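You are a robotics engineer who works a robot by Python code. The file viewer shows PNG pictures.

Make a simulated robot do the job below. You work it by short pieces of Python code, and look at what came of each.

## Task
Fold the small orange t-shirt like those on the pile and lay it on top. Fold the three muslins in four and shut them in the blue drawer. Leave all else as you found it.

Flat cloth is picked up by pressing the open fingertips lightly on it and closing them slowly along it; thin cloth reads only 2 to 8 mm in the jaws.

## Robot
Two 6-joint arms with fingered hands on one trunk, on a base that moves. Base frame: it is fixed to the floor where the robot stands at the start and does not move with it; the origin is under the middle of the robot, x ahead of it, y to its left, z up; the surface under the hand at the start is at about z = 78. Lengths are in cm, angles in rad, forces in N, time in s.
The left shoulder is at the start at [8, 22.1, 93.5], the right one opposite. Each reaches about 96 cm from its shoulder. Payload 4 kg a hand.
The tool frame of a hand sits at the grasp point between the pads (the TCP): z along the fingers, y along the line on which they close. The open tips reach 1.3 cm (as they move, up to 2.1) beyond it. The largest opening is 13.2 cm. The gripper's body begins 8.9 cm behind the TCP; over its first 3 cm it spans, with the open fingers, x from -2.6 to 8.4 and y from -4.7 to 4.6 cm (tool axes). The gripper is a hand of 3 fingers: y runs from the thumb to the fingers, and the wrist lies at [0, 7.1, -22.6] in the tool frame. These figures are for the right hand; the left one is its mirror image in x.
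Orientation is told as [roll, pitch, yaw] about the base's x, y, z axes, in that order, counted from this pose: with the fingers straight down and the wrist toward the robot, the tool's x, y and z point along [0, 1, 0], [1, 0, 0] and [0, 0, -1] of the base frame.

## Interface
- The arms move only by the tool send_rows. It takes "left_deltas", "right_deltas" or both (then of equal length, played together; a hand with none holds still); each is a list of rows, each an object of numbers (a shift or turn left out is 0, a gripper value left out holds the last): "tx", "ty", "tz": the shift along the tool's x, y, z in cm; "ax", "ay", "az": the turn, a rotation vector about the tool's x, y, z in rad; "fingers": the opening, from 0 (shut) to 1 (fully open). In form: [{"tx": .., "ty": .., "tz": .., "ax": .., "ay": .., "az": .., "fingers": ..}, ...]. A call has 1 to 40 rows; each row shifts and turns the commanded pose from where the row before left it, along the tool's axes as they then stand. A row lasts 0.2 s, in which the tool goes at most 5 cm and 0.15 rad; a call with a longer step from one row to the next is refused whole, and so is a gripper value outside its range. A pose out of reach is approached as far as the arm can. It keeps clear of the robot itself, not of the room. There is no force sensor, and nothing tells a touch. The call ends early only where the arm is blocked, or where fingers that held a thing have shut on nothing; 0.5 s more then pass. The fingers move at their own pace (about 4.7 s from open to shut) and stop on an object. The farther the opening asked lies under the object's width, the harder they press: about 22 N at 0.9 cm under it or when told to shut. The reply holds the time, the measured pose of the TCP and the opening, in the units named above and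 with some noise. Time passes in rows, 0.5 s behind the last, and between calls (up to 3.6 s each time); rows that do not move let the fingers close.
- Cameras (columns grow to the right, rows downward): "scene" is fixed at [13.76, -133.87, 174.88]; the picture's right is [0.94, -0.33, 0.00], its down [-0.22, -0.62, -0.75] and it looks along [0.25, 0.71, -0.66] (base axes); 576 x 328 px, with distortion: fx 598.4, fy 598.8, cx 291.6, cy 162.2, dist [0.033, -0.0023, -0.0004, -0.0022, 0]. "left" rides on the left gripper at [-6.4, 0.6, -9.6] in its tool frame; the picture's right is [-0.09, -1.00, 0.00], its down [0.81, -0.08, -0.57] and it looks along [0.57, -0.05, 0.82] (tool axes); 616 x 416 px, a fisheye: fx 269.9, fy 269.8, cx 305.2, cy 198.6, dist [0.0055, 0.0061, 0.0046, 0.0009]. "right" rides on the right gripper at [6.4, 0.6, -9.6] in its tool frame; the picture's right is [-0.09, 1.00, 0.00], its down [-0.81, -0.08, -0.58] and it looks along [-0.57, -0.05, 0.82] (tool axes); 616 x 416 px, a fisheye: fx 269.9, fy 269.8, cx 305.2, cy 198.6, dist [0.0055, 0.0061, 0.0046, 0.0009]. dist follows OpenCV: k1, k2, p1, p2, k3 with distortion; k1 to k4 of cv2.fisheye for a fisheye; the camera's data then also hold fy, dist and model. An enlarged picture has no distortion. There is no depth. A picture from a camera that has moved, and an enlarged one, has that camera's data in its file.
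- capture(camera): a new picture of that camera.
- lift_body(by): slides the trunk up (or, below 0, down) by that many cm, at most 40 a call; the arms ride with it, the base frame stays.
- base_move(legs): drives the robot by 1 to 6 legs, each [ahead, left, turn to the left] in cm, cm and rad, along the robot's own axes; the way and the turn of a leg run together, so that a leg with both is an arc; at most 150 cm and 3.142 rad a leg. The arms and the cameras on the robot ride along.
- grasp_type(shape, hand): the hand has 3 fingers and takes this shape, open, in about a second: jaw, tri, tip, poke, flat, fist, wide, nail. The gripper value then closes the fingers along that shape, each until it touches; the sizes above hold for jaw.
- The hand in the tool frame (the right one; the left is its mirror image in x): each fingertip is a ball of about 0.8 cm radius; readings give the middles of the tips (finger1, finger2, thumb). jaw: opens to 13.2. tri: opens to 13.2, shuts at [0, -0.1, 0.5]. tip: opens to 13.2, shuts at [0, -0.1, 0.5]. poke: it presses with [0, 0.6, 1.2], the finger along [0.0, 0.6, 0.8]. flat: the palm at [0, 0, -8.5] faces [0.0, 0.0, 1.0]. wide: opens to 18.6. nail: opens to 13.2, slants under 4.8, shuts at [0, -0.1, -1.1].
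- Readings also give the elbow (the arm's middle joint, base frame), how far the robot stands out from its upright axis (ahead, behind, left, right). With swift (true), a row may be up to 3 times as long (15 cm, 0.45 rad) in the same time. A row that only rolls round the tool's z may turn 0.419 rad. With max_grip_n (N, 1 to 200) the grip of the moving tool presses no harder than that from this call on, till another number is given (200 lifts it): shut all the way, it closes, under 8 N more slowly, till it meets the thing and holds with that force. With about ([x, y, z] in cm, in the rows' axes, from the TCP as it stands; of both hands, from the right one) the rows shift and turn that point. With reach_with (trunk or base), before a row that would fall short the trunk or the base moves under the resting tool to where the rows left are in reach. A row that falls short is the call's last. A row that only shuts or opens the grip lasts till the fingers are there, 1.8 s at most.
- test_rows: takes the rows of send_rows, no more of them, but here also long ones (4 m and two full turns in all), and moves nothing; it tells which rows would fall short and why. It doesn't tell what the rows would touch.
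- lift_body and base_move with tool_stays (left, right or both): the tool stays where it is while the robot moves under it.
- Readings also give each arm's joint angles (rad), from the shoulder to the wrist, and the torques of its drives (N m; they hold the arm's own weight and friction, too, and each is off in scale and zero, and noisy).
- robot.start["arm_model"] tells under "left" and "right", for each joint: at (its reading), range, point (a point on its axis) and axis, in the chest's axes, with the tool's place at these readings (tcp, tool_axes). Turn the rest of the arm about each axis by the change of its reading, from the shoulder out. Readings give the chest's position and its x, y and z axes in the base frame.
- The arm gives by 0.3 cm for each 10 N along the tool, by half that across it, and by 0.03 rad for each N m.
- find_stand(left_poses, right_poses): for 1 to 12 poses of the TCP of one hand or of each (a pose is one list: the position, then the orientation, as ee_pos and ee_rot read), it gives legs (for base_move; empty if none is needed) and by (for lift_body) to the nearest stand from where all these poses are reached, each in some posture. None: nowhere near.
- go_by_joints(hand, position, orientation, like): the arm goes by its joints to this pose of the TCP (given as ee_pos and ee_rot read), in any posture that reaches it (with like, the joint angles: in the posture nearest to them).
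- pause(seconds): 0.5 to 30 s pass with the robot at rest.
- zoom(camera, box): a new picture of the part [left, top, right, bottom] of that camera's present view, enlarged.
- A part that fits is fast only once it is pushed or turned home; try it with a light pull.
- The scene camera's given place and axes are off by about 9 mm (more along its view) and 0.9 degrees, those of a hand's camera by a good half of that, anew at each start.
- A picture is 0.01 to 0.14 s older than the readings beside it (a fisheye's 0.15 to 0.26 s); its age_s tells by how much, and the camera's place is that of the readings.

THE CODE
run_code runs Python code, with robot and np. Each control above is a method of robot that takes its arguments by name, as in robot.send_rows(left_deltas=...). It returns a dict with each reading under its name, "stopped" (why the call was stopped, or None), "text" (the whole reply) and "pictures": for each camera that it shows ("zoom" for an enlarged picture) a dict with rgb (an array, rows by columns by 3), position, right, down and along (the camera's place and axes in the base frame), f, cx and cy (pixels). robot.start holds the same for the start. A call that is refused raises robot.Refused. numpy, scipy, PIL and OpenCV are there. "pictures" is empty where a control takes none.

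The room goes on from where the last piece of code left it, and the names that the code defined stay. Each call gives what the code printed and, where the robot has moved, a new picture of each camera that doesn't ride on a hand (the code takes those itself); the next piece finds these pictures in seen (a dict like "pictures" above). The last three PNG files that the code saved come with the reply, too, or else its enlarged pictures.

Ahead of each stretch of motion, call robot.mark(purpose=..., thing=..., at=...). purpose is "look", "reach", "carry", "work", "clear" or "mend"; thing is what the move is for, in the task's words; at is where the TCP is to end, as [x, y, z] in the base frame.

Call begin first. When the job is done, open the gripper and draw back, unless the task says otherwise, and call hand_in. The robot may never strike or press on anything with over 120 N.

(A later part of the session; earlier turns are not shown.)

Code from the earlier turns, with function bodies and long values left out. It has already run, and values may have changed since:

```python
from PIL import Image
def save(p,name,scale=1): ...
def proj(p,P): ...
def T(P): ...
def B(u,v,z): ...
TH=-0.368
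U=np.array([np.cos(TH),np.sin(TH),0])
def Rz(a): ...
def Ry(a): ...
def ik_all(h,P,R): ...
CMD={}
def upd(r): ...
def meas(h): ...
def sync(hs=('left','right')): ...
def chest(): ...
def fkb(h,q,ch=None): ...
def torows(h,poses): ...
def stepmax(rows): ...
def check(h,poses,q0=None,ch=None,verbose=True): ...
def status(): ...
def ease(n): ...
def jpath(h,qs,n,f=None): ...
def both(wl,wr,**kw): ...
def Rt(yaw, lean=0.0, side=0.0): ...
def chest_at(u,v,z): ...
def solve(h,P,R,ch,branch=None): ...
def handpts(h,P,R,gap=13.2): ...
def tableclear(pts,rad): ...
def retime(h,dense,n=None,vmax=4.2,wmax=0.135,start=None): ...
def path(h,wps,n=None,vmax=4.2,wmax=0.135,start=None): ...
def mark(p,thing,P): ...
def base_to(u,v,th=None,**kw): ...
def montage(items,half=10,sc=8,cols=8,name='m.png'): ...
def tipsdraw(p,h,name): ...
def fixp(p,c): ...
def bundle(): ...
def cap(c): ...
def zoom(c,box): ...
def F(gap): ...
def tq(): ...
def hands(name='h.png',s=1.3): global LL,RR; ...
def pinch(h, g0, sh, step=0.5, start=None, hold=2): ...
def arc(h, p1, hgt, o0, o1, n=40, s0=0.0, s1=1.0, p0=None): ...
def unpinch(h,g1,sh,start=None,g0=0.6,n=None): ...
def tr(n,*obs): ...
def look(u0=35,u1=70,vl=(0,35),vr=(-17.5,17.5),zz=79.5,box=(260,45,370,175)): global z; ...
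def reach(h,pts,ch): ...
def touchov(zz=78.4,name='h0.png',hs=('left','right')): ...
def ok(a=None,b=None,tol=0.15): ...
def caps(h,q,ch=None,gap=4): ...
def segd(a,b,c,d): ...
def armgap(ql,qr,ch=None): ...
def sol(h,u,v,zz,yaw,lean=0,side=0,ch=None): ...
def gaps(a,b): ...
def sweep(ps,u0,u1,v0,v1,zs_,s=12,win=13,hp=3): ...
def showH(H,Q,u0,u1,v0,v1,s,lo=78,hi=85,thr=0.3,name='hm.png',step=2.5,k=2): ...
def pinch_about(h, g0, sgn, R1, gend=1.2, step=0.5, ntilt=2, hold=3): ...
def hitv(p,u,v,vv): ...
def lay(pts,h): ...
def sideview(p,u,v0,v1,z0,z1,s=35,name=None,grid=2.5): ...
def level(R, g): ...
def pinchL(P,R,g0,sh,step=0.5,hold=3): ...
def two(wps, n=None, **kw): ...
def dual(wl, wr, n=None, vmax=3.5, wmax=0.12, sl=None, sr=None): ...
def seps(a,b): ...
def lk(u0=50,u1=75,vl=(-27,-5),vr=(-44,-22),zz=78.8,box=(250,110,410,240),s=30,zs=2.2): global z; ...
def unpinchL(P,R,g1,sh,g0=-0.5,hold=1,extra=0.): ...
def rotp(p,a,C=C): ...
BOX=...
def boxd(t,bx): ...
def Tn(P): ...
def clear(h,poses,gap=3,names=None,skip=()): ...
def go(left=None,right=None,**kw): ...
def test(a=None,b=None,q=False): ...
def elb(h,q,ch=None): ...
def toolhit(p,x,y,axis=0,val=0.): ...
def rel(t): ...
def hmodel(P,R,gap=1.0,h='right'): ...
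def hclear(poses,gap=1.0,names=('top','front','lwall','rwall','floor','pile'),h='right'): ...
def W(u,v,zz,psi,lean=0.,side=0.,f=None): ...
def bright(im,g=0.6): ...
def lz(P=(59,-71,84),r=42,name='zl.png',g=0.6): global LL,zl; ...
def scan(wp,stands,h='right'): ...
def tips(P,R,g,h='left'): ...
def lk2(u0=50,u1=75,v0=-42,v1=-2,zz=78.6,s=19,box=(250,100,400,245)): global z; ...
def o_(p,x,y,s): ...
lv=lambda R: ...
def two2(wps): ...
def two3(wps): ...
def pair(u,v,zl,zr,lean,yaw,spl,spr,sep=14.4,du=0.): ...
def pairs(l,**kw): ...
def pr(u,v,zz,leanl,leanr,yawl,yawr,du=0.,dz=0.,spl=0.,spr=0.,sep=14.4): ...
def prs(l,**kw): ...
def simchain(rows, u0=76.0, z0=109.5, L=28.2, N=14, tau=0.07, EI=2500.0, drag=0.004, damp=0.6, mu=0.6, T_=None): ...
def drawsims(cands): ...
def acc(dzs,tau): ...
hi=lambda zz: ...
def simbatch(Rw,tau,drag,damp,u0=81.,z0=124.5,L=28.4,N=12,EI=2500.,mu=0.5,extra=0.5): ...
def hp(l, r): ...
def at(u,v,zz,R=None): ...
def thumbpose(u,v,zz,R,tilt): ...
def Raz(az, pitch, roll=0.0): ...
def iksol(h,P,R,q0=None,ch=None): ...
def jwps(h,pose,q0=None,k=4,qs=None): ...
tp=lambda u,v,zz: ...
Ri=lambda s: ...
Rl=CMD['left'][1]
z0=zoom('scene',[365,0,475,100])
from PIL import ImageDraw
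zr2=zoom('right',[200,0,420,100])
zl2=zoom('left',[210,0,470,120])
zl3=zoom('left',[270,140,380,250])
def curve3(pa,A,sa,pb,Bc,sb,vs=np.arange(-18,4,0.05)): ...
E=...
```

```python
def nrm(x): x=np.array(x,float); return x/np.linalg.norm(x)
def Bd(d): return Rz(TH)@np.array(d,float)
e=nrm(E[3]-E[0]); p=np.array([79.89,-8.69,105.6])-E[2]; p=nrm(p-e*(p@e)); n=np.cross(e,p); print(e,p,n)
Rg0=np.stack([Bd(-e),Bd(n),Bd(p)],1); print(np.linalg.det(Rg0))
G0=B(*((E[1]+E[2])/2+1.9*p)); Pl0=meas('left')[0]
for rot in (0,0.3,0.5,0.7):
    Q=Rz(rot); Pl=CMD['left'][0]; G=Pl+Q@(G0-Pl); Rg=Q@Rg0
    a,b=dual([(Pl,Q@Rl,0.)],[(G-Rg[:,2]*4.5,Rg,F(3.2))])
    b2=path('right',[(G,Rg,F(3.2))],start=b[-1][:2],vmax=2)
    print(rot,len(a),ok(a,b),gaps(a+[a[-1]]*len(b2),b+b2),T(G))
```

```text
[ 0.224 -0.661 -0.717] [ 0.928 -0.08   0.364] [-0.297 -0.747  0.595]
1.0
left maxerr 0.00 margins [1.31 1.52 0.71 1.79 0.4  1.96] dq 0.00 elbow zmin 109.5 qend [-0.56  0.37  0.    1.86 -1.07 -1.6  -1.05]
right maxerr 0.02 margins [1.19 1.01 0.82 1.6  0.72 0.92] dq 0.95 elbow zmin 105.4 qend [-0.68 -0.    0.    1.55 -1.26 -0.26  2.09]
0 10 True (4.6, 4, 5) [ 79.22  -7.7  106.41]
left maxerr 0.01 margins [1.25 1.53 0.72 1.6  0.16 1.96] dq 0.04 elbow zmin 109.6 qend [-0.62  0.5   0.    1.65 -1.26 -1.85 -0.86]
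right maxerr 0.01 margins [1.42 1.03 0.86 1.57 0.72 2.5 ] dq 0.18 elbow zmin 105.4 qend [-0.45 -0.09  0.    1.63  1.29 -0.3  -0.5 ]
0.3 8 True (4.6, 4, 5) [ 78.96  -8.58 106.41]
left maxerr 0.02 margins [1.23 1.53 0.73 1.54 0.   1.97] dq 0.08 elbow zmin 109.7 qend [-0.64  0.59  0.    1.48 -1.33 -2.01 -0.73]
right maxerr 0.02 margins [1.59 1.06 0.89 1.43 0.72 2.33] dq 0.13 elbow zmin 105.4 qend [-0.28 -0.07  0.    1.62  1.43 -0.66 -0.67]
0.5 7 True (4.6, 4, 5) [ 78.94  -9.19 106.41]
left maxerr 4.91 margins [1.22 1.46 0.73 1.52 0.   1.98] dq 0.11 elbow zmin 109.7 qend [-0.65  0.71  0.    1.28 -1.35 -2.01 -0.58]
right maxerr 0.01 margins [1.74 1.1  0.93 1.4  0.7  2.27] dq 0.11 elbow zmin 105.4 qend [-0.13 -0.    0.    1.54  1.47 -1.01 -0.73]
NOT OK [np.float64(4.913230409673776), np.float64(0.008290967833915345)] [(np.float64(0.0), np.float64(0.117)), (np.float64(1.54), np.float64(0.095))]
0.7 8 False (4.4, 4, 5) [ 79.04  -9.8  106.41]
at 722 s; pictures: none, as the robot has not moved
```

```python
Q=Rz(0.35); Pl=CMD['left'][0]; G=Pl+Q@(G0-Pl); Rg=Rz(0.1)@Q@Rg0
a,b=dual([(Pl,Q@Rl,0.)],[(G-Rg[:,2]*4.8,Rg,F(3.2))],vmax=2.5,wmax=0.09)
assert ok(a,b) and test(a,b); print(len(a),gaps(a,b))
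mark('reach','purple muslin',G); go(a,b); status()
hands('h0.png')
z0=zoom('scene',[355,0,465,100]); save(z0,'z0.png',2.2)
zr=zoom('right',[200,60,420,280]); save(bright(zr['rgb'],0.75),'zr.png',1.6)
print(proj(zr,[G,G+Rg[:,2]*0.45-Rg[:,2]*2.35])*1.6)
```

```text
left maxerr 0.02 margins [1.24 1.53 0.72 1.58 0.12 1.96] dq 0.04 elbow zmin 109.6 qend [-0.63  0.52  0.    1.61 -1.28 -1.89 -0.82]
right maxerr 0.01 margins [1.54 1.04 0.88 1.44 0.7  2.35] dq 0.10 elbow zmin 105.4 qend [-0.32 -0.09  0.    1.63  1.42 -0.56 -0.65]
10 (5.1, 4, 5)
left T [ 82.02  -8.75 116.04] err [0.02 0.25 0.04] rot err 0.004 gap 0.0 q [-0.62  0.52  0.    1.63 -1.28 -1.89 -0.84]
right T [ 74.72 -10.11 104.64] err [-0.05  0.22 -0.02] rot err 0.002 gap 3.2 q [-0.33 -0.09  0.    1.64  1.41 -0.56 -0.65]
t 728.6 chest [ 14.92 -12.53 143.04] stopped None
[[493.858 474.598]
 [497.069 538.363]]
at 730 s; pictures: scene, h0.png, z0.png, zr.png
```

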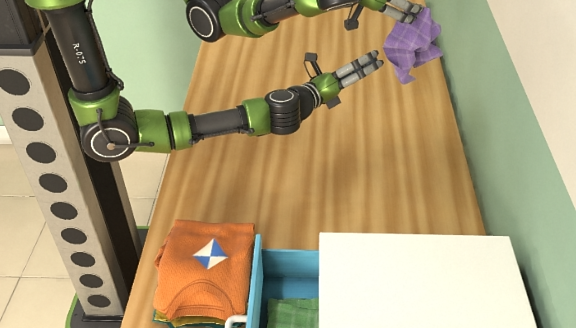

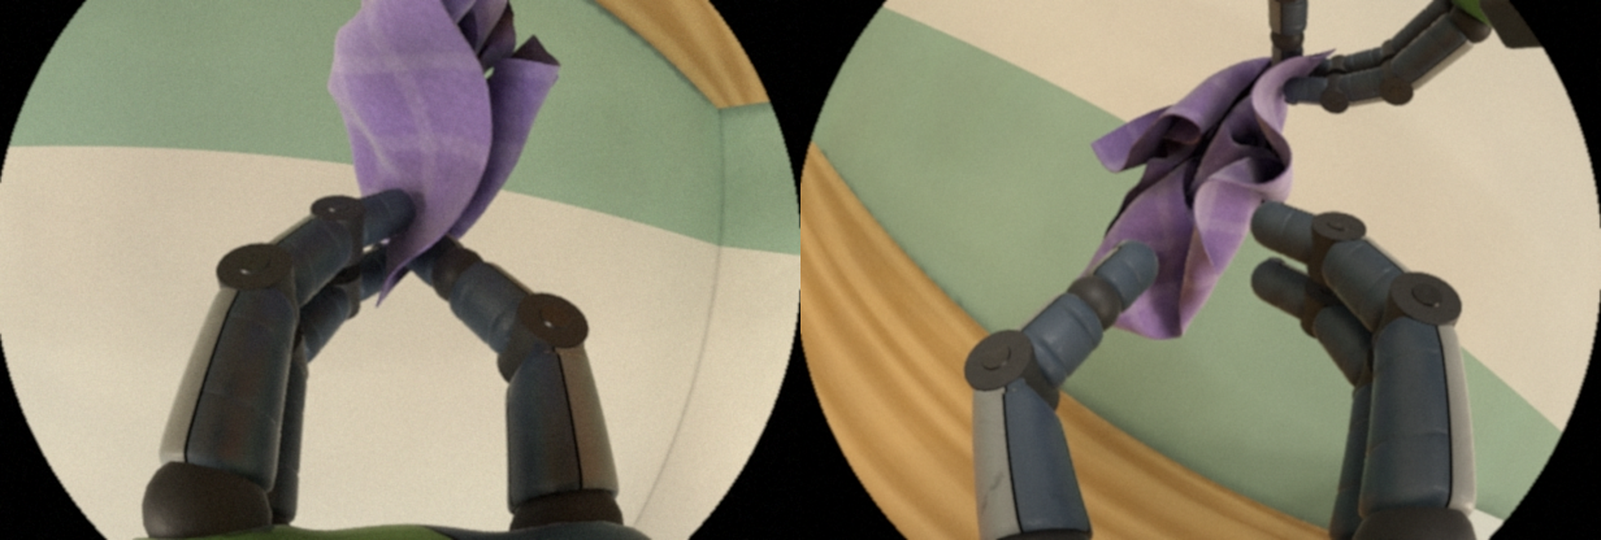

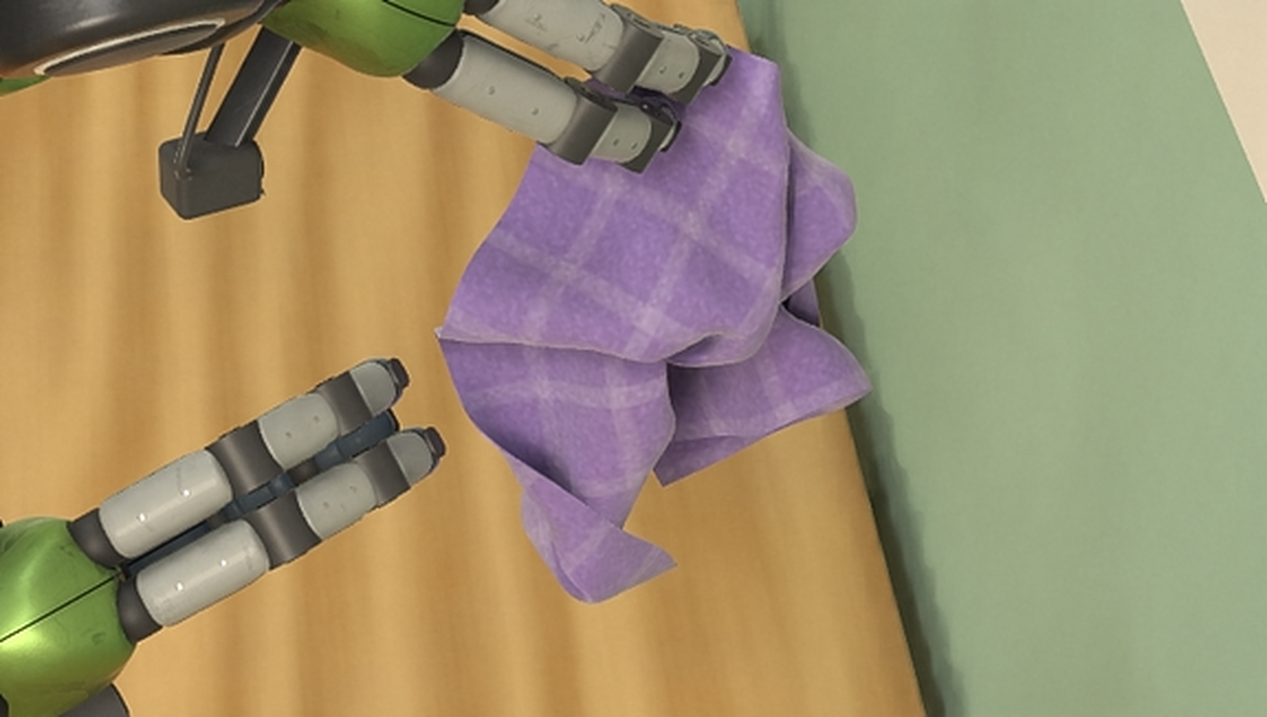

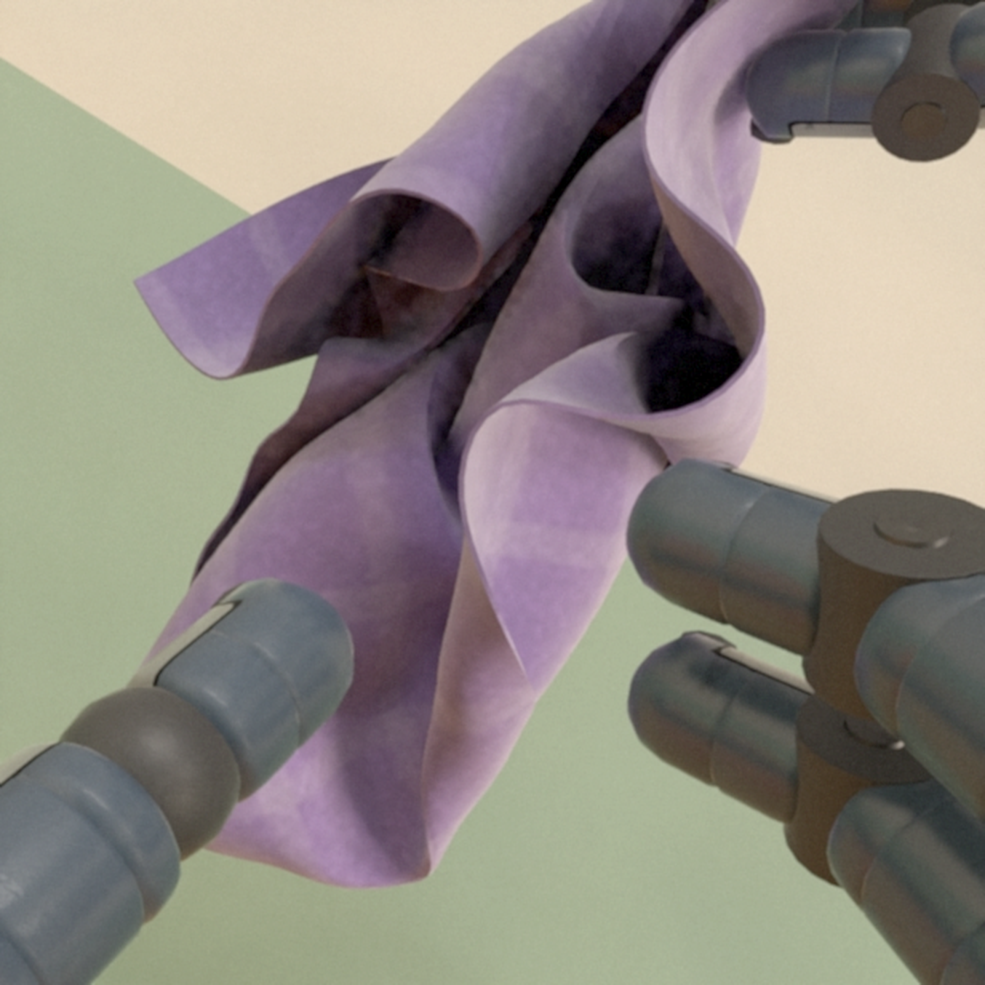

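```python
zr3=zoom('right',[310,15,420,125]); save(bright(zr3['rgb'],0.6),'zr.png',1.6)
```

```text
at 733 s; pictures: zr.png
```

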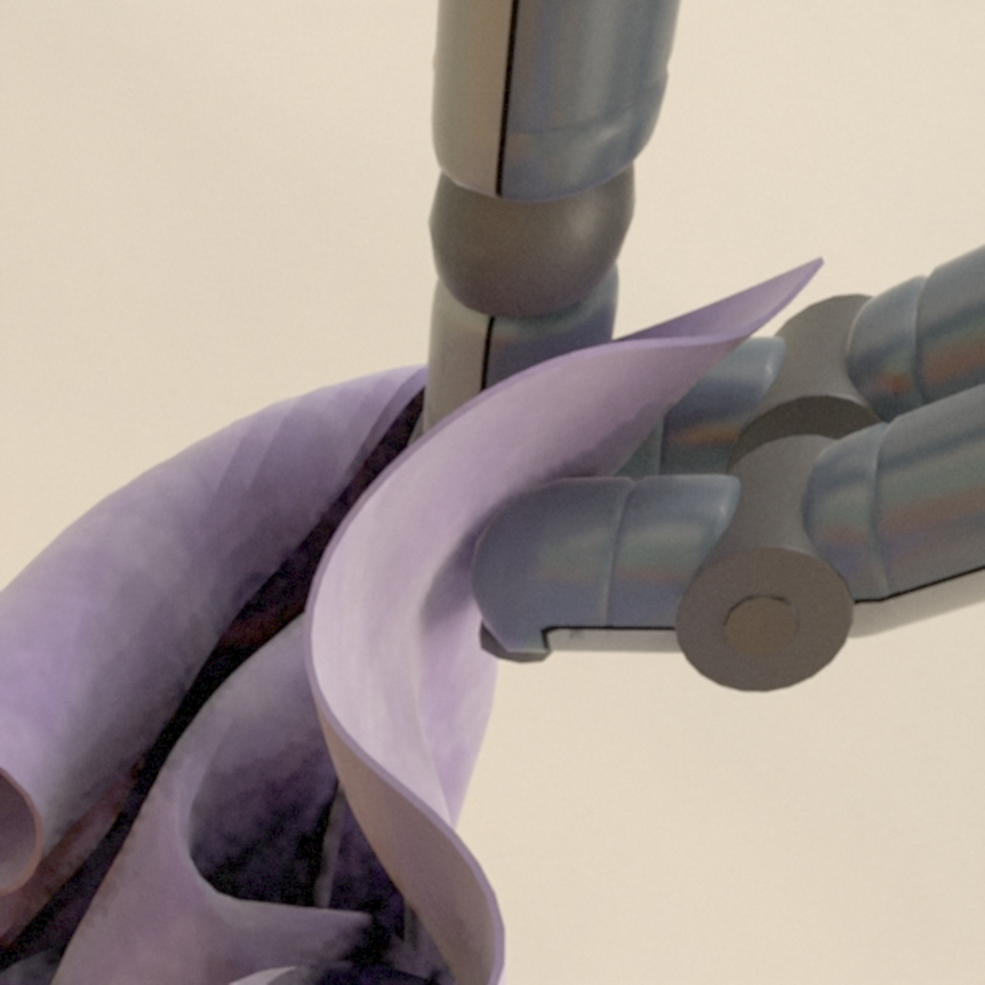

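```python
G2=G+Rg[:,2]*0.2
b=path('right',[(G2,Rg,F(2.4))],vmax=1.8)
b+= [(G2,lv(Rg),0.)]*2
assert ok(None,b) and test(None,b)
mark('reach','purple muslin',G2); go(None,b); status()
hands('h0.png')
zr=zoom('right',[200,60,420,280]); save(bright(zr['rgb'],0.75),'zr.png',1.4)
z0=zoom('scene',[355,0,465,100]); save(z0,'z0.png',2.2)
```

```text
right maxerr 0.01 margins [1.51 1.09 0.95 1.41 1.44 2.34] dq 0.10 elbow zmin 105.4 qend [-0.35  0.03  0.    1.53  1.45 -0.49 -0.67]
left T [ 82.    -8.8  116.04] err [-0.    0.2   0.04] rot err 0.005 gap 0.0 q [-0.63  0.51  0.    1.63 -1.28 -1.89 -0.84]
right T [ 79.09  -8.33 106.5 ] err [-0.02  0.33  0.02] rot err 0.006 gap 0.0 q [-0.36  0.03  0.    1.54  1.42 -0.49 -0.64]
t 739.7 chest [ 14.95 -12.52 143.04] stopped None
at 741 s; pictures: scene, h0.png, zr.png, z0.png
```

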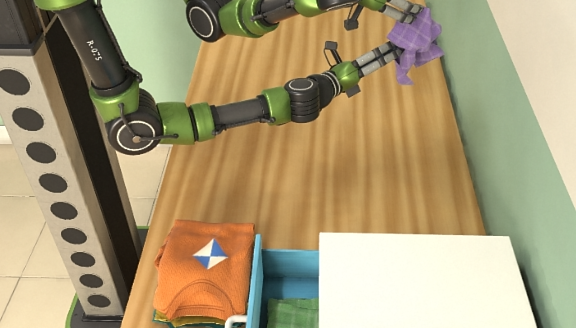

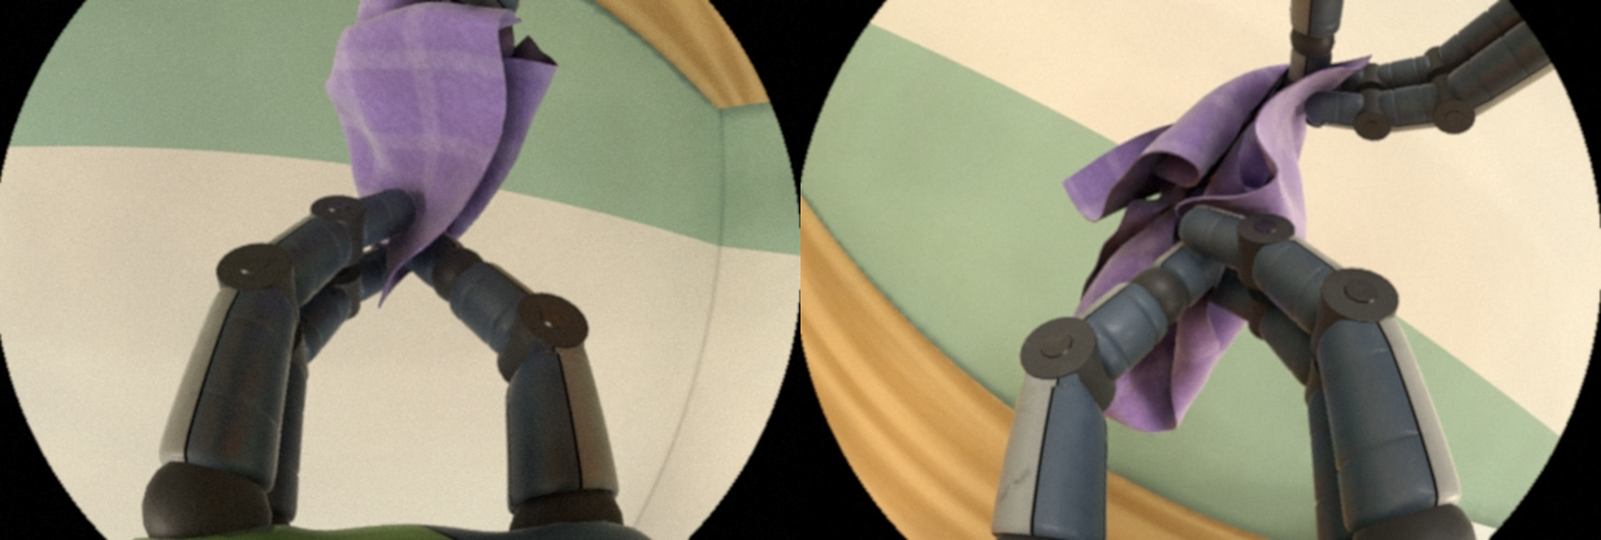

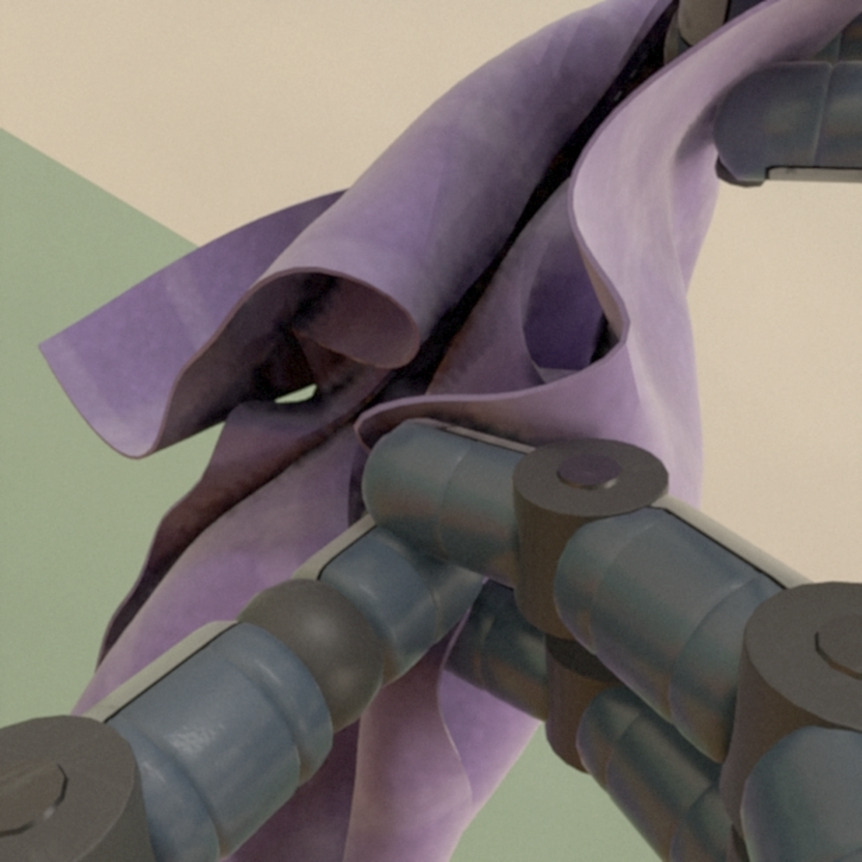

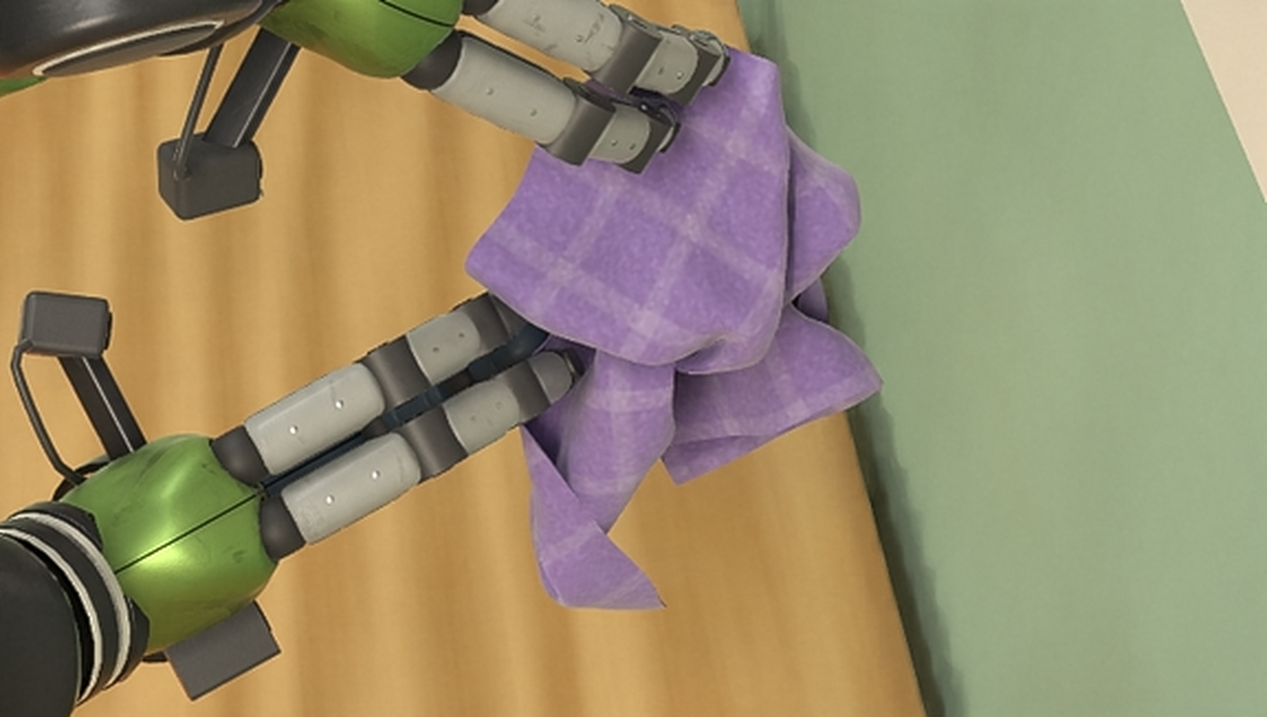

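```python
Pl=CMD['left'][0]; Pr=CMD['right'][0]; d=nrm(Pl-Pr); print(np.linalg.norm(Pl-Pr),T(d))
a=[(Pl,CMD['left'][1],0.)]*1+path('left',[(Pr+d*14.8,Rz(0.1)@Rl,0.)],vmax=1.2)
assert ok(a) and test(a)
mark('work','purple muslin',a[-1][0]); go(a,None,max_grip_n=6); status()
hands('h0.png')
zr=zoom('right',[200,30,420,250]); save(bright(zr['rgb'],0.75),'zr.png',1.4)
z0=zoom('scene',[355,0,465,120]); save(z0,'z0.png',2.2)
```

```text
9.954039247063648 [ 0.29 -0.03  0.96]
left maxerr 0.01 margins [1.24 1.65 0.77 1.58 0.12 1.93] dq 0.05 elbow zmin 112.1 qend [-0.57  0.5   0.    1.8  -1.15 -1.71 -1.07]
left T [ 83.43  -8.93 120.66] err [0.03 0.23 0.02] rot err 0.004 gap 0.0 q [-0.57  0.5   0.    1.81 -1.15 -1.72 -1.08]
right T [ 79.1   -8.33 106.5 ] err [-0.01  0.34  0.02] rot err 0.006 gap 0.0 q [-0.36  0.03  0.    1.54  1.42 -0.49 -0.64]
t 746.7 chest [ 14.95 -12.51 143.04] stopped None
at 748 s; pictures: scene, h0.png, zr.png, z0.png
```

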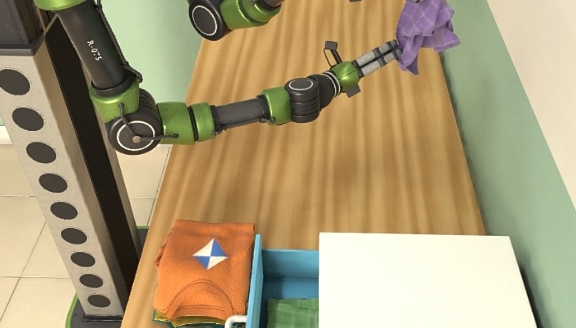

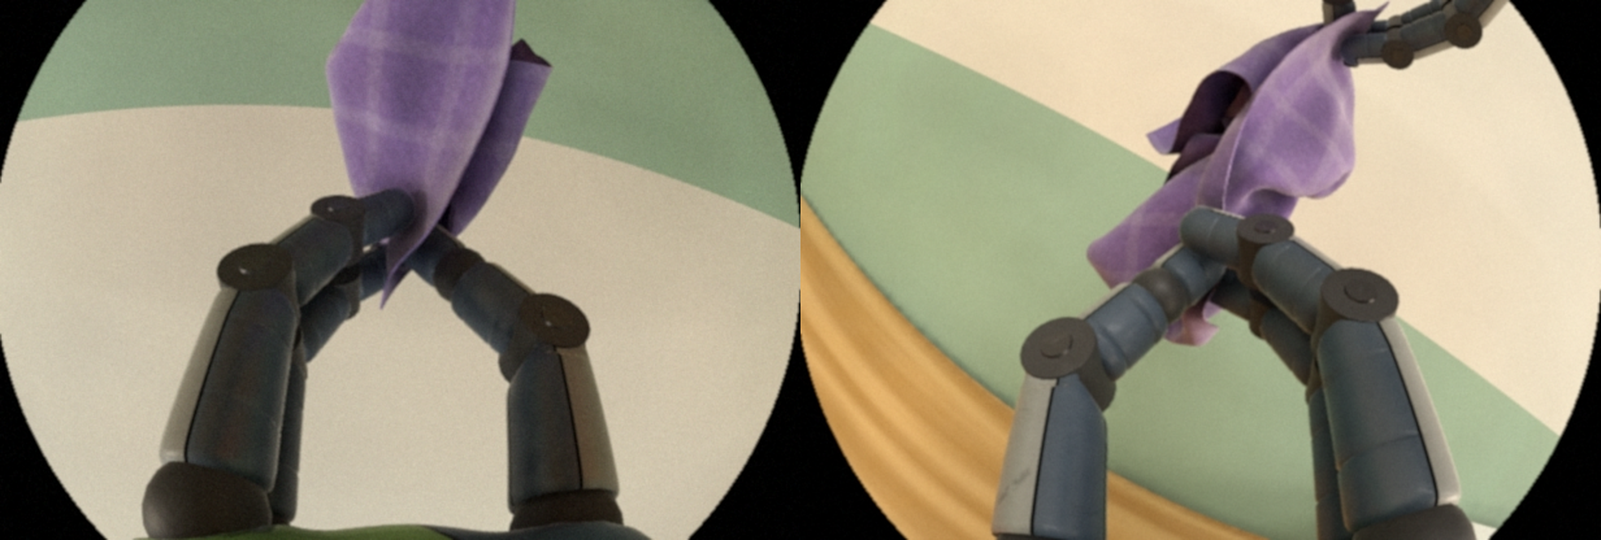

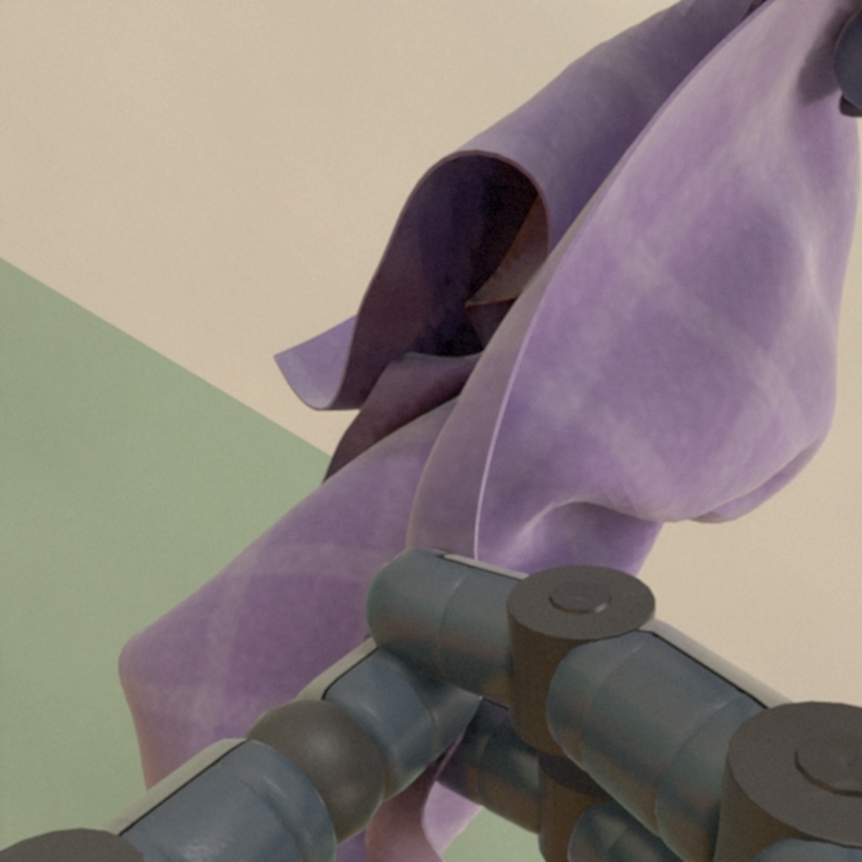

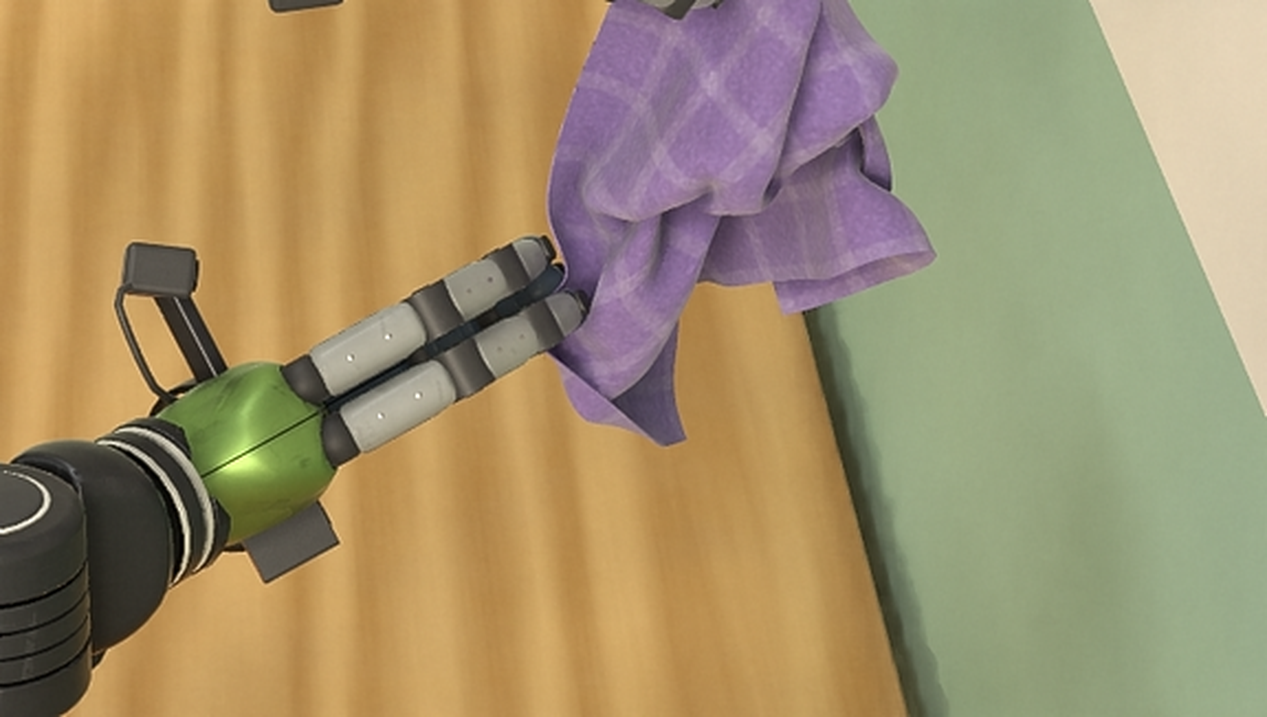

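```python
P,R=CMD['right']
b=[(P,R,F(3.4))]*1
b=[(P-R[:,2]*0.05,R,F(3.4)),(P-R[:,2]*0.1,R,F(3.4)),(P-R[:,2]*0.2,R,F(3.4)),(P-R[:,2]*0.4,R,F(3.4))]
b+=path('right',[(P-R[:,2]*3.0,R,F(3.4)),(P-R[:,2]*4.5+Bd([0,-1.5,-3]),R,F(3.4))],start=b[-1][:2],vmax=2)
a=[(CMD['left'][0],CMD['left'][1],0.)]*len(b)
assert ok(a,b) and test(a,b)
mark('reach','purple muslin',b[-1][0]); go(a,b,max_grip_n=200); status()
hands('h0.png')
zr=zoom('right',[220,70,400,250]); save(bright(zr['rgb'],0.75),'zr.png',1.6)
z0=zoom('scene',[365,0,465,100]); save(z0,'z0.png',2.2)
```

```text
left maxerr 0.00 margins [1.3  1.66 0.77 1.71 0.29 1.93] dq 0.00 elbow zmin 112.1 qend [-0.57  0.5   0.    1.8  -1.15 -1.72 -1.07]
right maxerr 0.02 margins [1.51 1.08 1.   1.18 1.48 2.07] dq 0.09 elbow zmin 105.4 qend [-0.32 -0.07  0.    1.5   1.68 -0.53 -0.94]
left T [ 83.38  -8.92 120.67] err [-0.02  0.24  0.03] rot err 0.005 gap 0.0 q [-0.57  0.5   0.    1.81 -1.16 -1.72 -1.08]
right T [ 75.15 -11.16 101.78] err [-0.04  0.3   0.08] rot err 0.006 gap 3.4 q [-0.33 -0.07  0.    1.51  1.66 -0.52 -0.91]
t 754.6 chest [ 14.92 -12.52 143.04] stopped None
at 756 s; pictures: scene, h0.png, zr.png, z0.png
```

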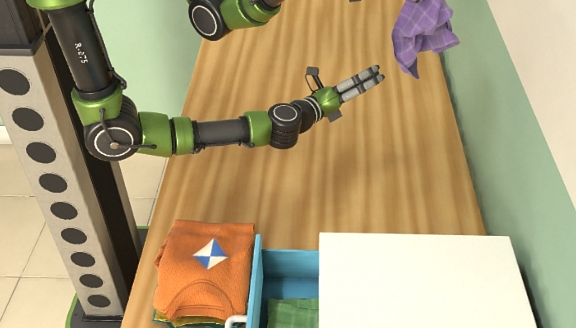

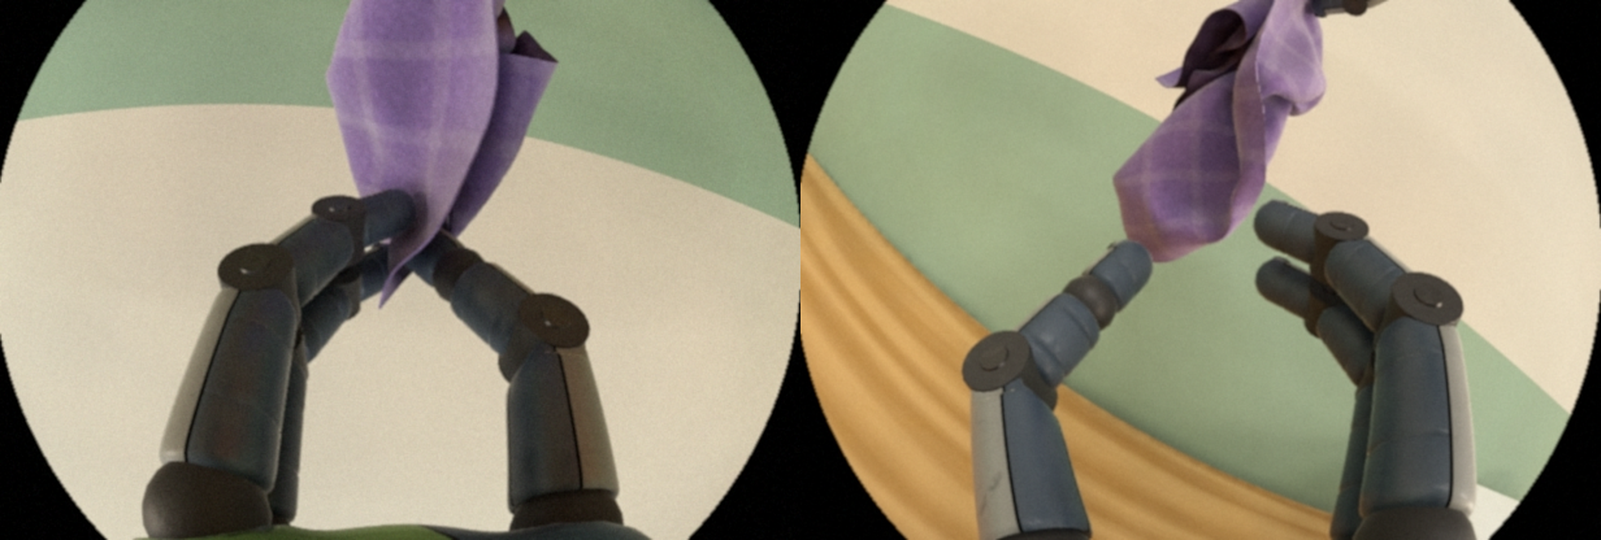

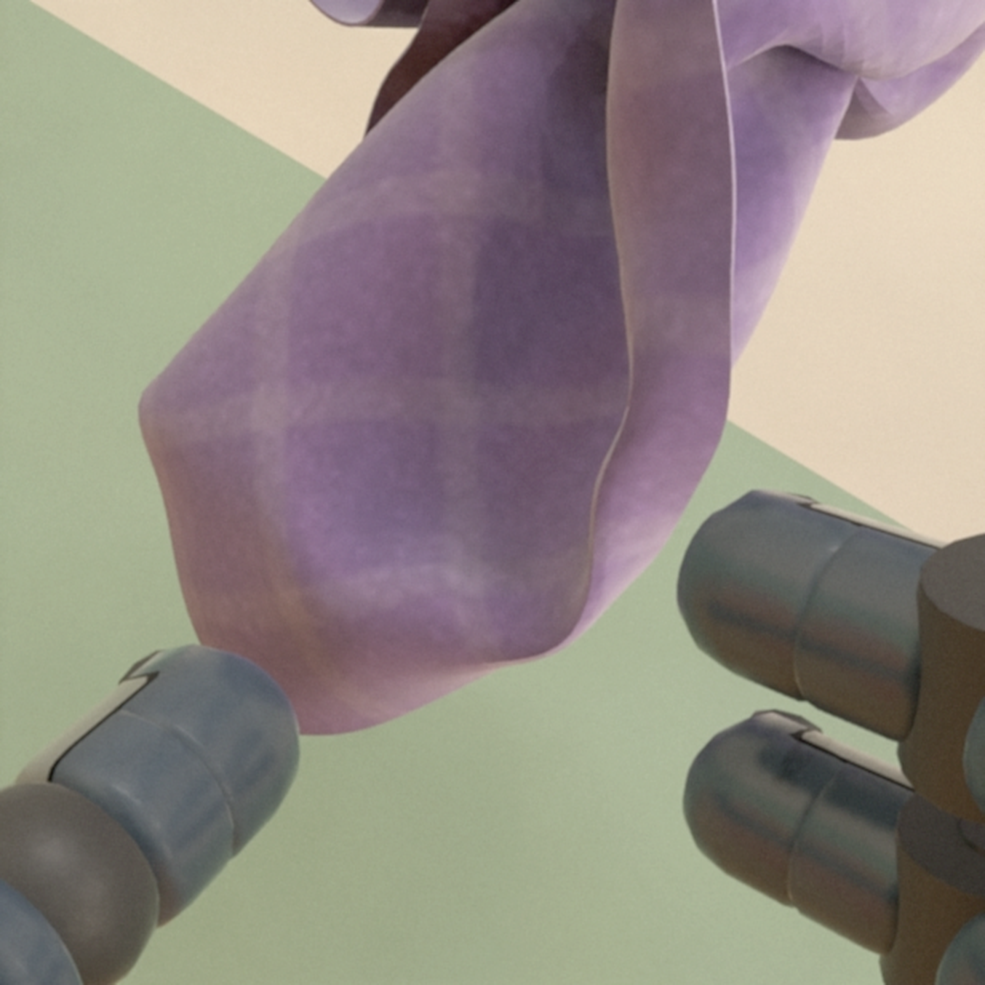

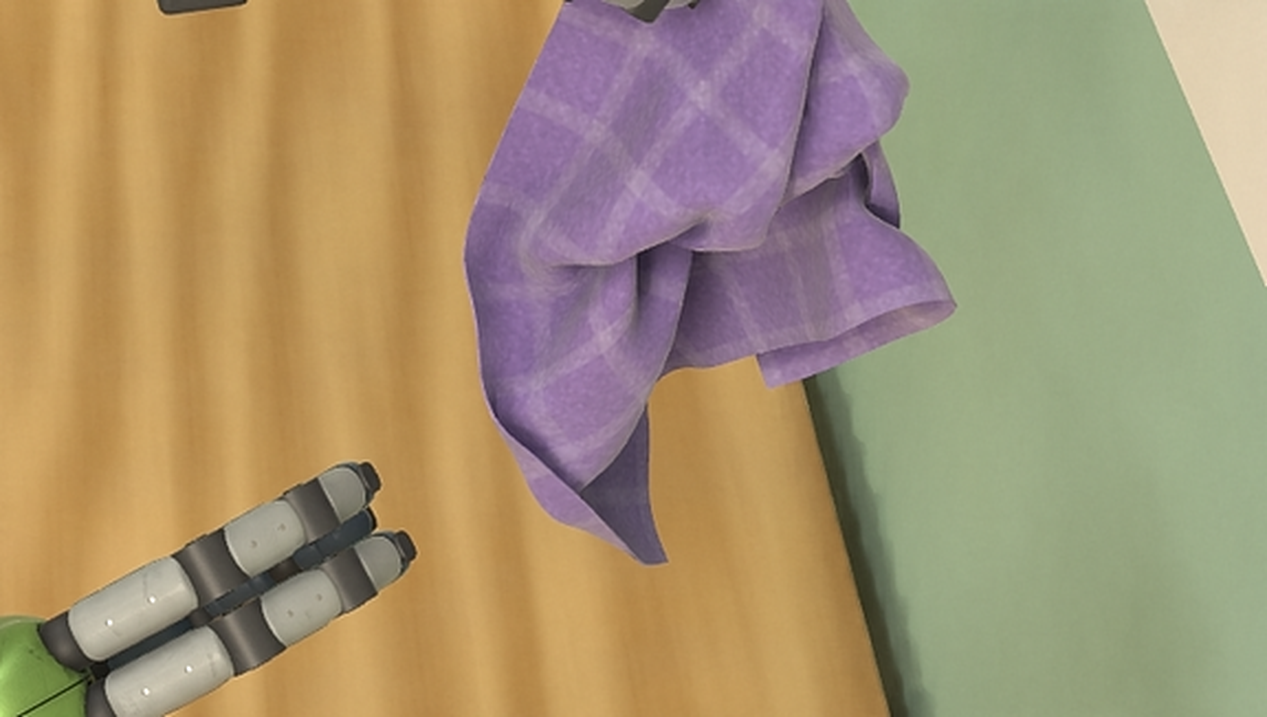

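```python
E=curve3(z0,[(465,260),(478,350),(495,420),(530,450),(580,490),(620,525),(667,562)],2.2,zr,[(715,0),(733,170),(728,330),(725,430),(680,520),(600,610),(570,648),(450,690),(330,735),(200,640)],1.6)
im=Image.fromarray(bright(zr['rgb'],0.75)).resize((985,985)); d=ImageDraw.Draw(im)
pts=dict(tip=(667,562),m=(620,525),cross=(580,490),o1=(650,480),o2=(648,410))
for n,(x,y) in pts.items():
    vs=np.arange(-16,6,1.)
    P=[B(*hitv(z0,(x+.5)/2.2-.5,(y+.5)/2.2-.5,vv)) for vv in vs]
    q=proj(zr,P)*1.6
    d.line([tuple(k) for k in q],fill='red' if n=='tip' else 'yellow')
    for vv,k in zip(vs,q):
        if vv%2==0: d.ellipse([k[0]-2,k[1]-2,k[0]+2,k[1]+2],fill='blue'); d.text(tuple(k+3),f'{n}{vv:.0f}',fill='black')
im.save('e.png')
for vv in (-10,-8,-6,-4): print(hitv(z0,667.5/2.2-.5,562.5/2.2-.5,vv))
```

```text
(465, 260) [ 78.21  -8.8  109.98] [715.   0.] 87.7
(478, 350) [ 78.64 -10.45 107.94] [732. 187.] 0.8
(495, 420) [ 79.2  -11.55 106.23] [726. 385.] 1.9
(530, 450) [ 80.28 -11.9  105.42] [705. 471.] 0.1
(580, 490) [ 81.92 -11.9  104.02] [635. 570.] 0.9
(620, 525) [84.19 -7.2  99.65] [223. 657.] 1.1
(667, 562) [ 85.27  -9.85 100.07] [389. 713.] 0.6
[ 85.23 -10.   100.17]
[85.66 -8.   98.81]
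[86.09 -6.   97.45]
[86.52 -4.   96.09]
at 756 s; pictures: e.png
```

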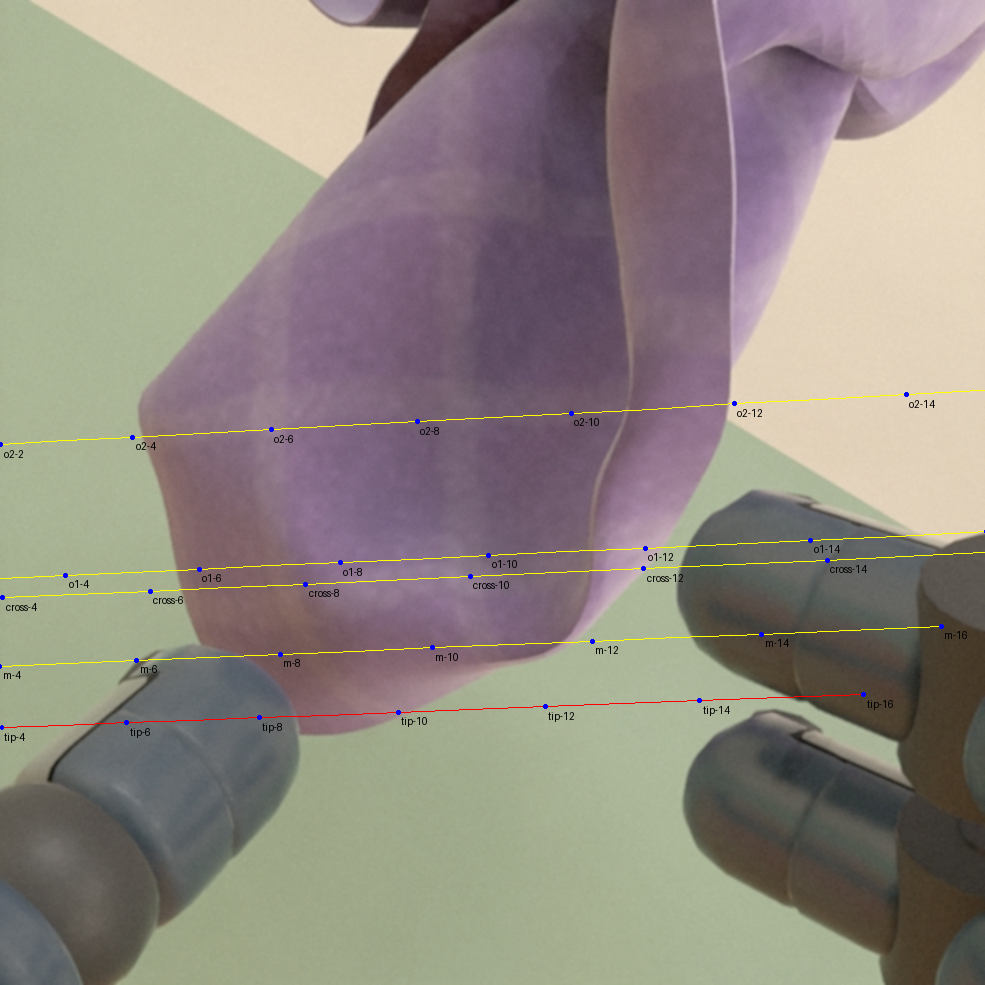

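```python
tip=np.array([85.4,-9.3,99.7]); o=nrm([0.08,0.97,0.22]); h=nrm([-0.55,-0.45,0.7]); h=nrm(h-o*(h@o)); n=np.cross(o,h)
zt=np.cos(0.22)*o+np.sin(0.22)*h; xt=np.cross(n,zt)
Rg0=np.stack([Bd(xt),Bd(n),Bd(zt)],1); G0=B(*(tip+2.0*o+2.0*h))
Q=Rz(-0.95); Pl=CMD['left'][0]; Pl2=Pl+Bd([-2,0,0]); G=Pl2+Q@(G0-Pl); Rg=Q@Rg0
a,b=dual([(Pl2,Q@CMD['left'][1],0.)],[(G-Rg[:,2]*6.5,Rg,F(4))],vmax=2.5,wmax=0.09)
assert ok(a,b) and test(a,b); print(len(a),gaps(a,b),clear('right',b),T(G),T(b[-1][0]))
mark('reach','purple muslin',G); go(a,b); status()
hands('h0.png')
zr=zoom('right',[220,70,400,250]); save(bright(zr['rgb'],0.75),'zr.png',1.6)
z0=zoom('scene',[365,0,465,100]); save(z0,'z0.png',2.2)
print(proj(zr,[G,Pl2+Q@(B(*tip)-Pl)])*1.6)
```

```text
left maxerr 0.01 margins [1.3  1.49 0.48 1.73 0.31 1.14] dq 0.12 elbow zmin 108.9 qend [-0.19  0.35  0.    2.07 -0.06 -1.25 -1.86]
right maxerr 0.02 margins [1.56 1.09 1.08 1.18 0.86 2.01] dq 0.06 elbow zmin 105.4 qend [-0.08  0.17  0.    1.13  1.65 -1.15 -1.  ]
13 (13.6, 4, 6) {'pile': (8.6, 11, 1), 'case': (10.1, 12, 2), 'front': (12.9, 12, 1), 'table': (9.3, 12, 2), 'lwall': (11.8, 12, 2), 'rwall': (51.1, 12, 2), 'top': (10.1, 12, 2), 'floor': (15.6, 12, 2)} [ 83.25  -9.12 101.78] [ 78.56 -12.82  99.22]
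left T [ 81.42  -8.9  120.61] err [ 0.02  0.26 -0.03] rot err 0.003 gap 0.0 q [-0.19  0.34  0.    2.08 -0.06 -1.26 -1.87]
right T [ 78.53 -12.46  99.26] err [-0.03  0.36  0.04] rot err 0.008 gap 3.96 q [-0.09  0.16  0.    1.15  1.65 -1.14 -0.99]
t 762.6 chest [ 14.98 -12.47 143.04] stopped None
[[501.505 457.939]
 [514.993 659.193]]
at 764 s; pictures: scene, h0.png, zr.png, z0.png
```

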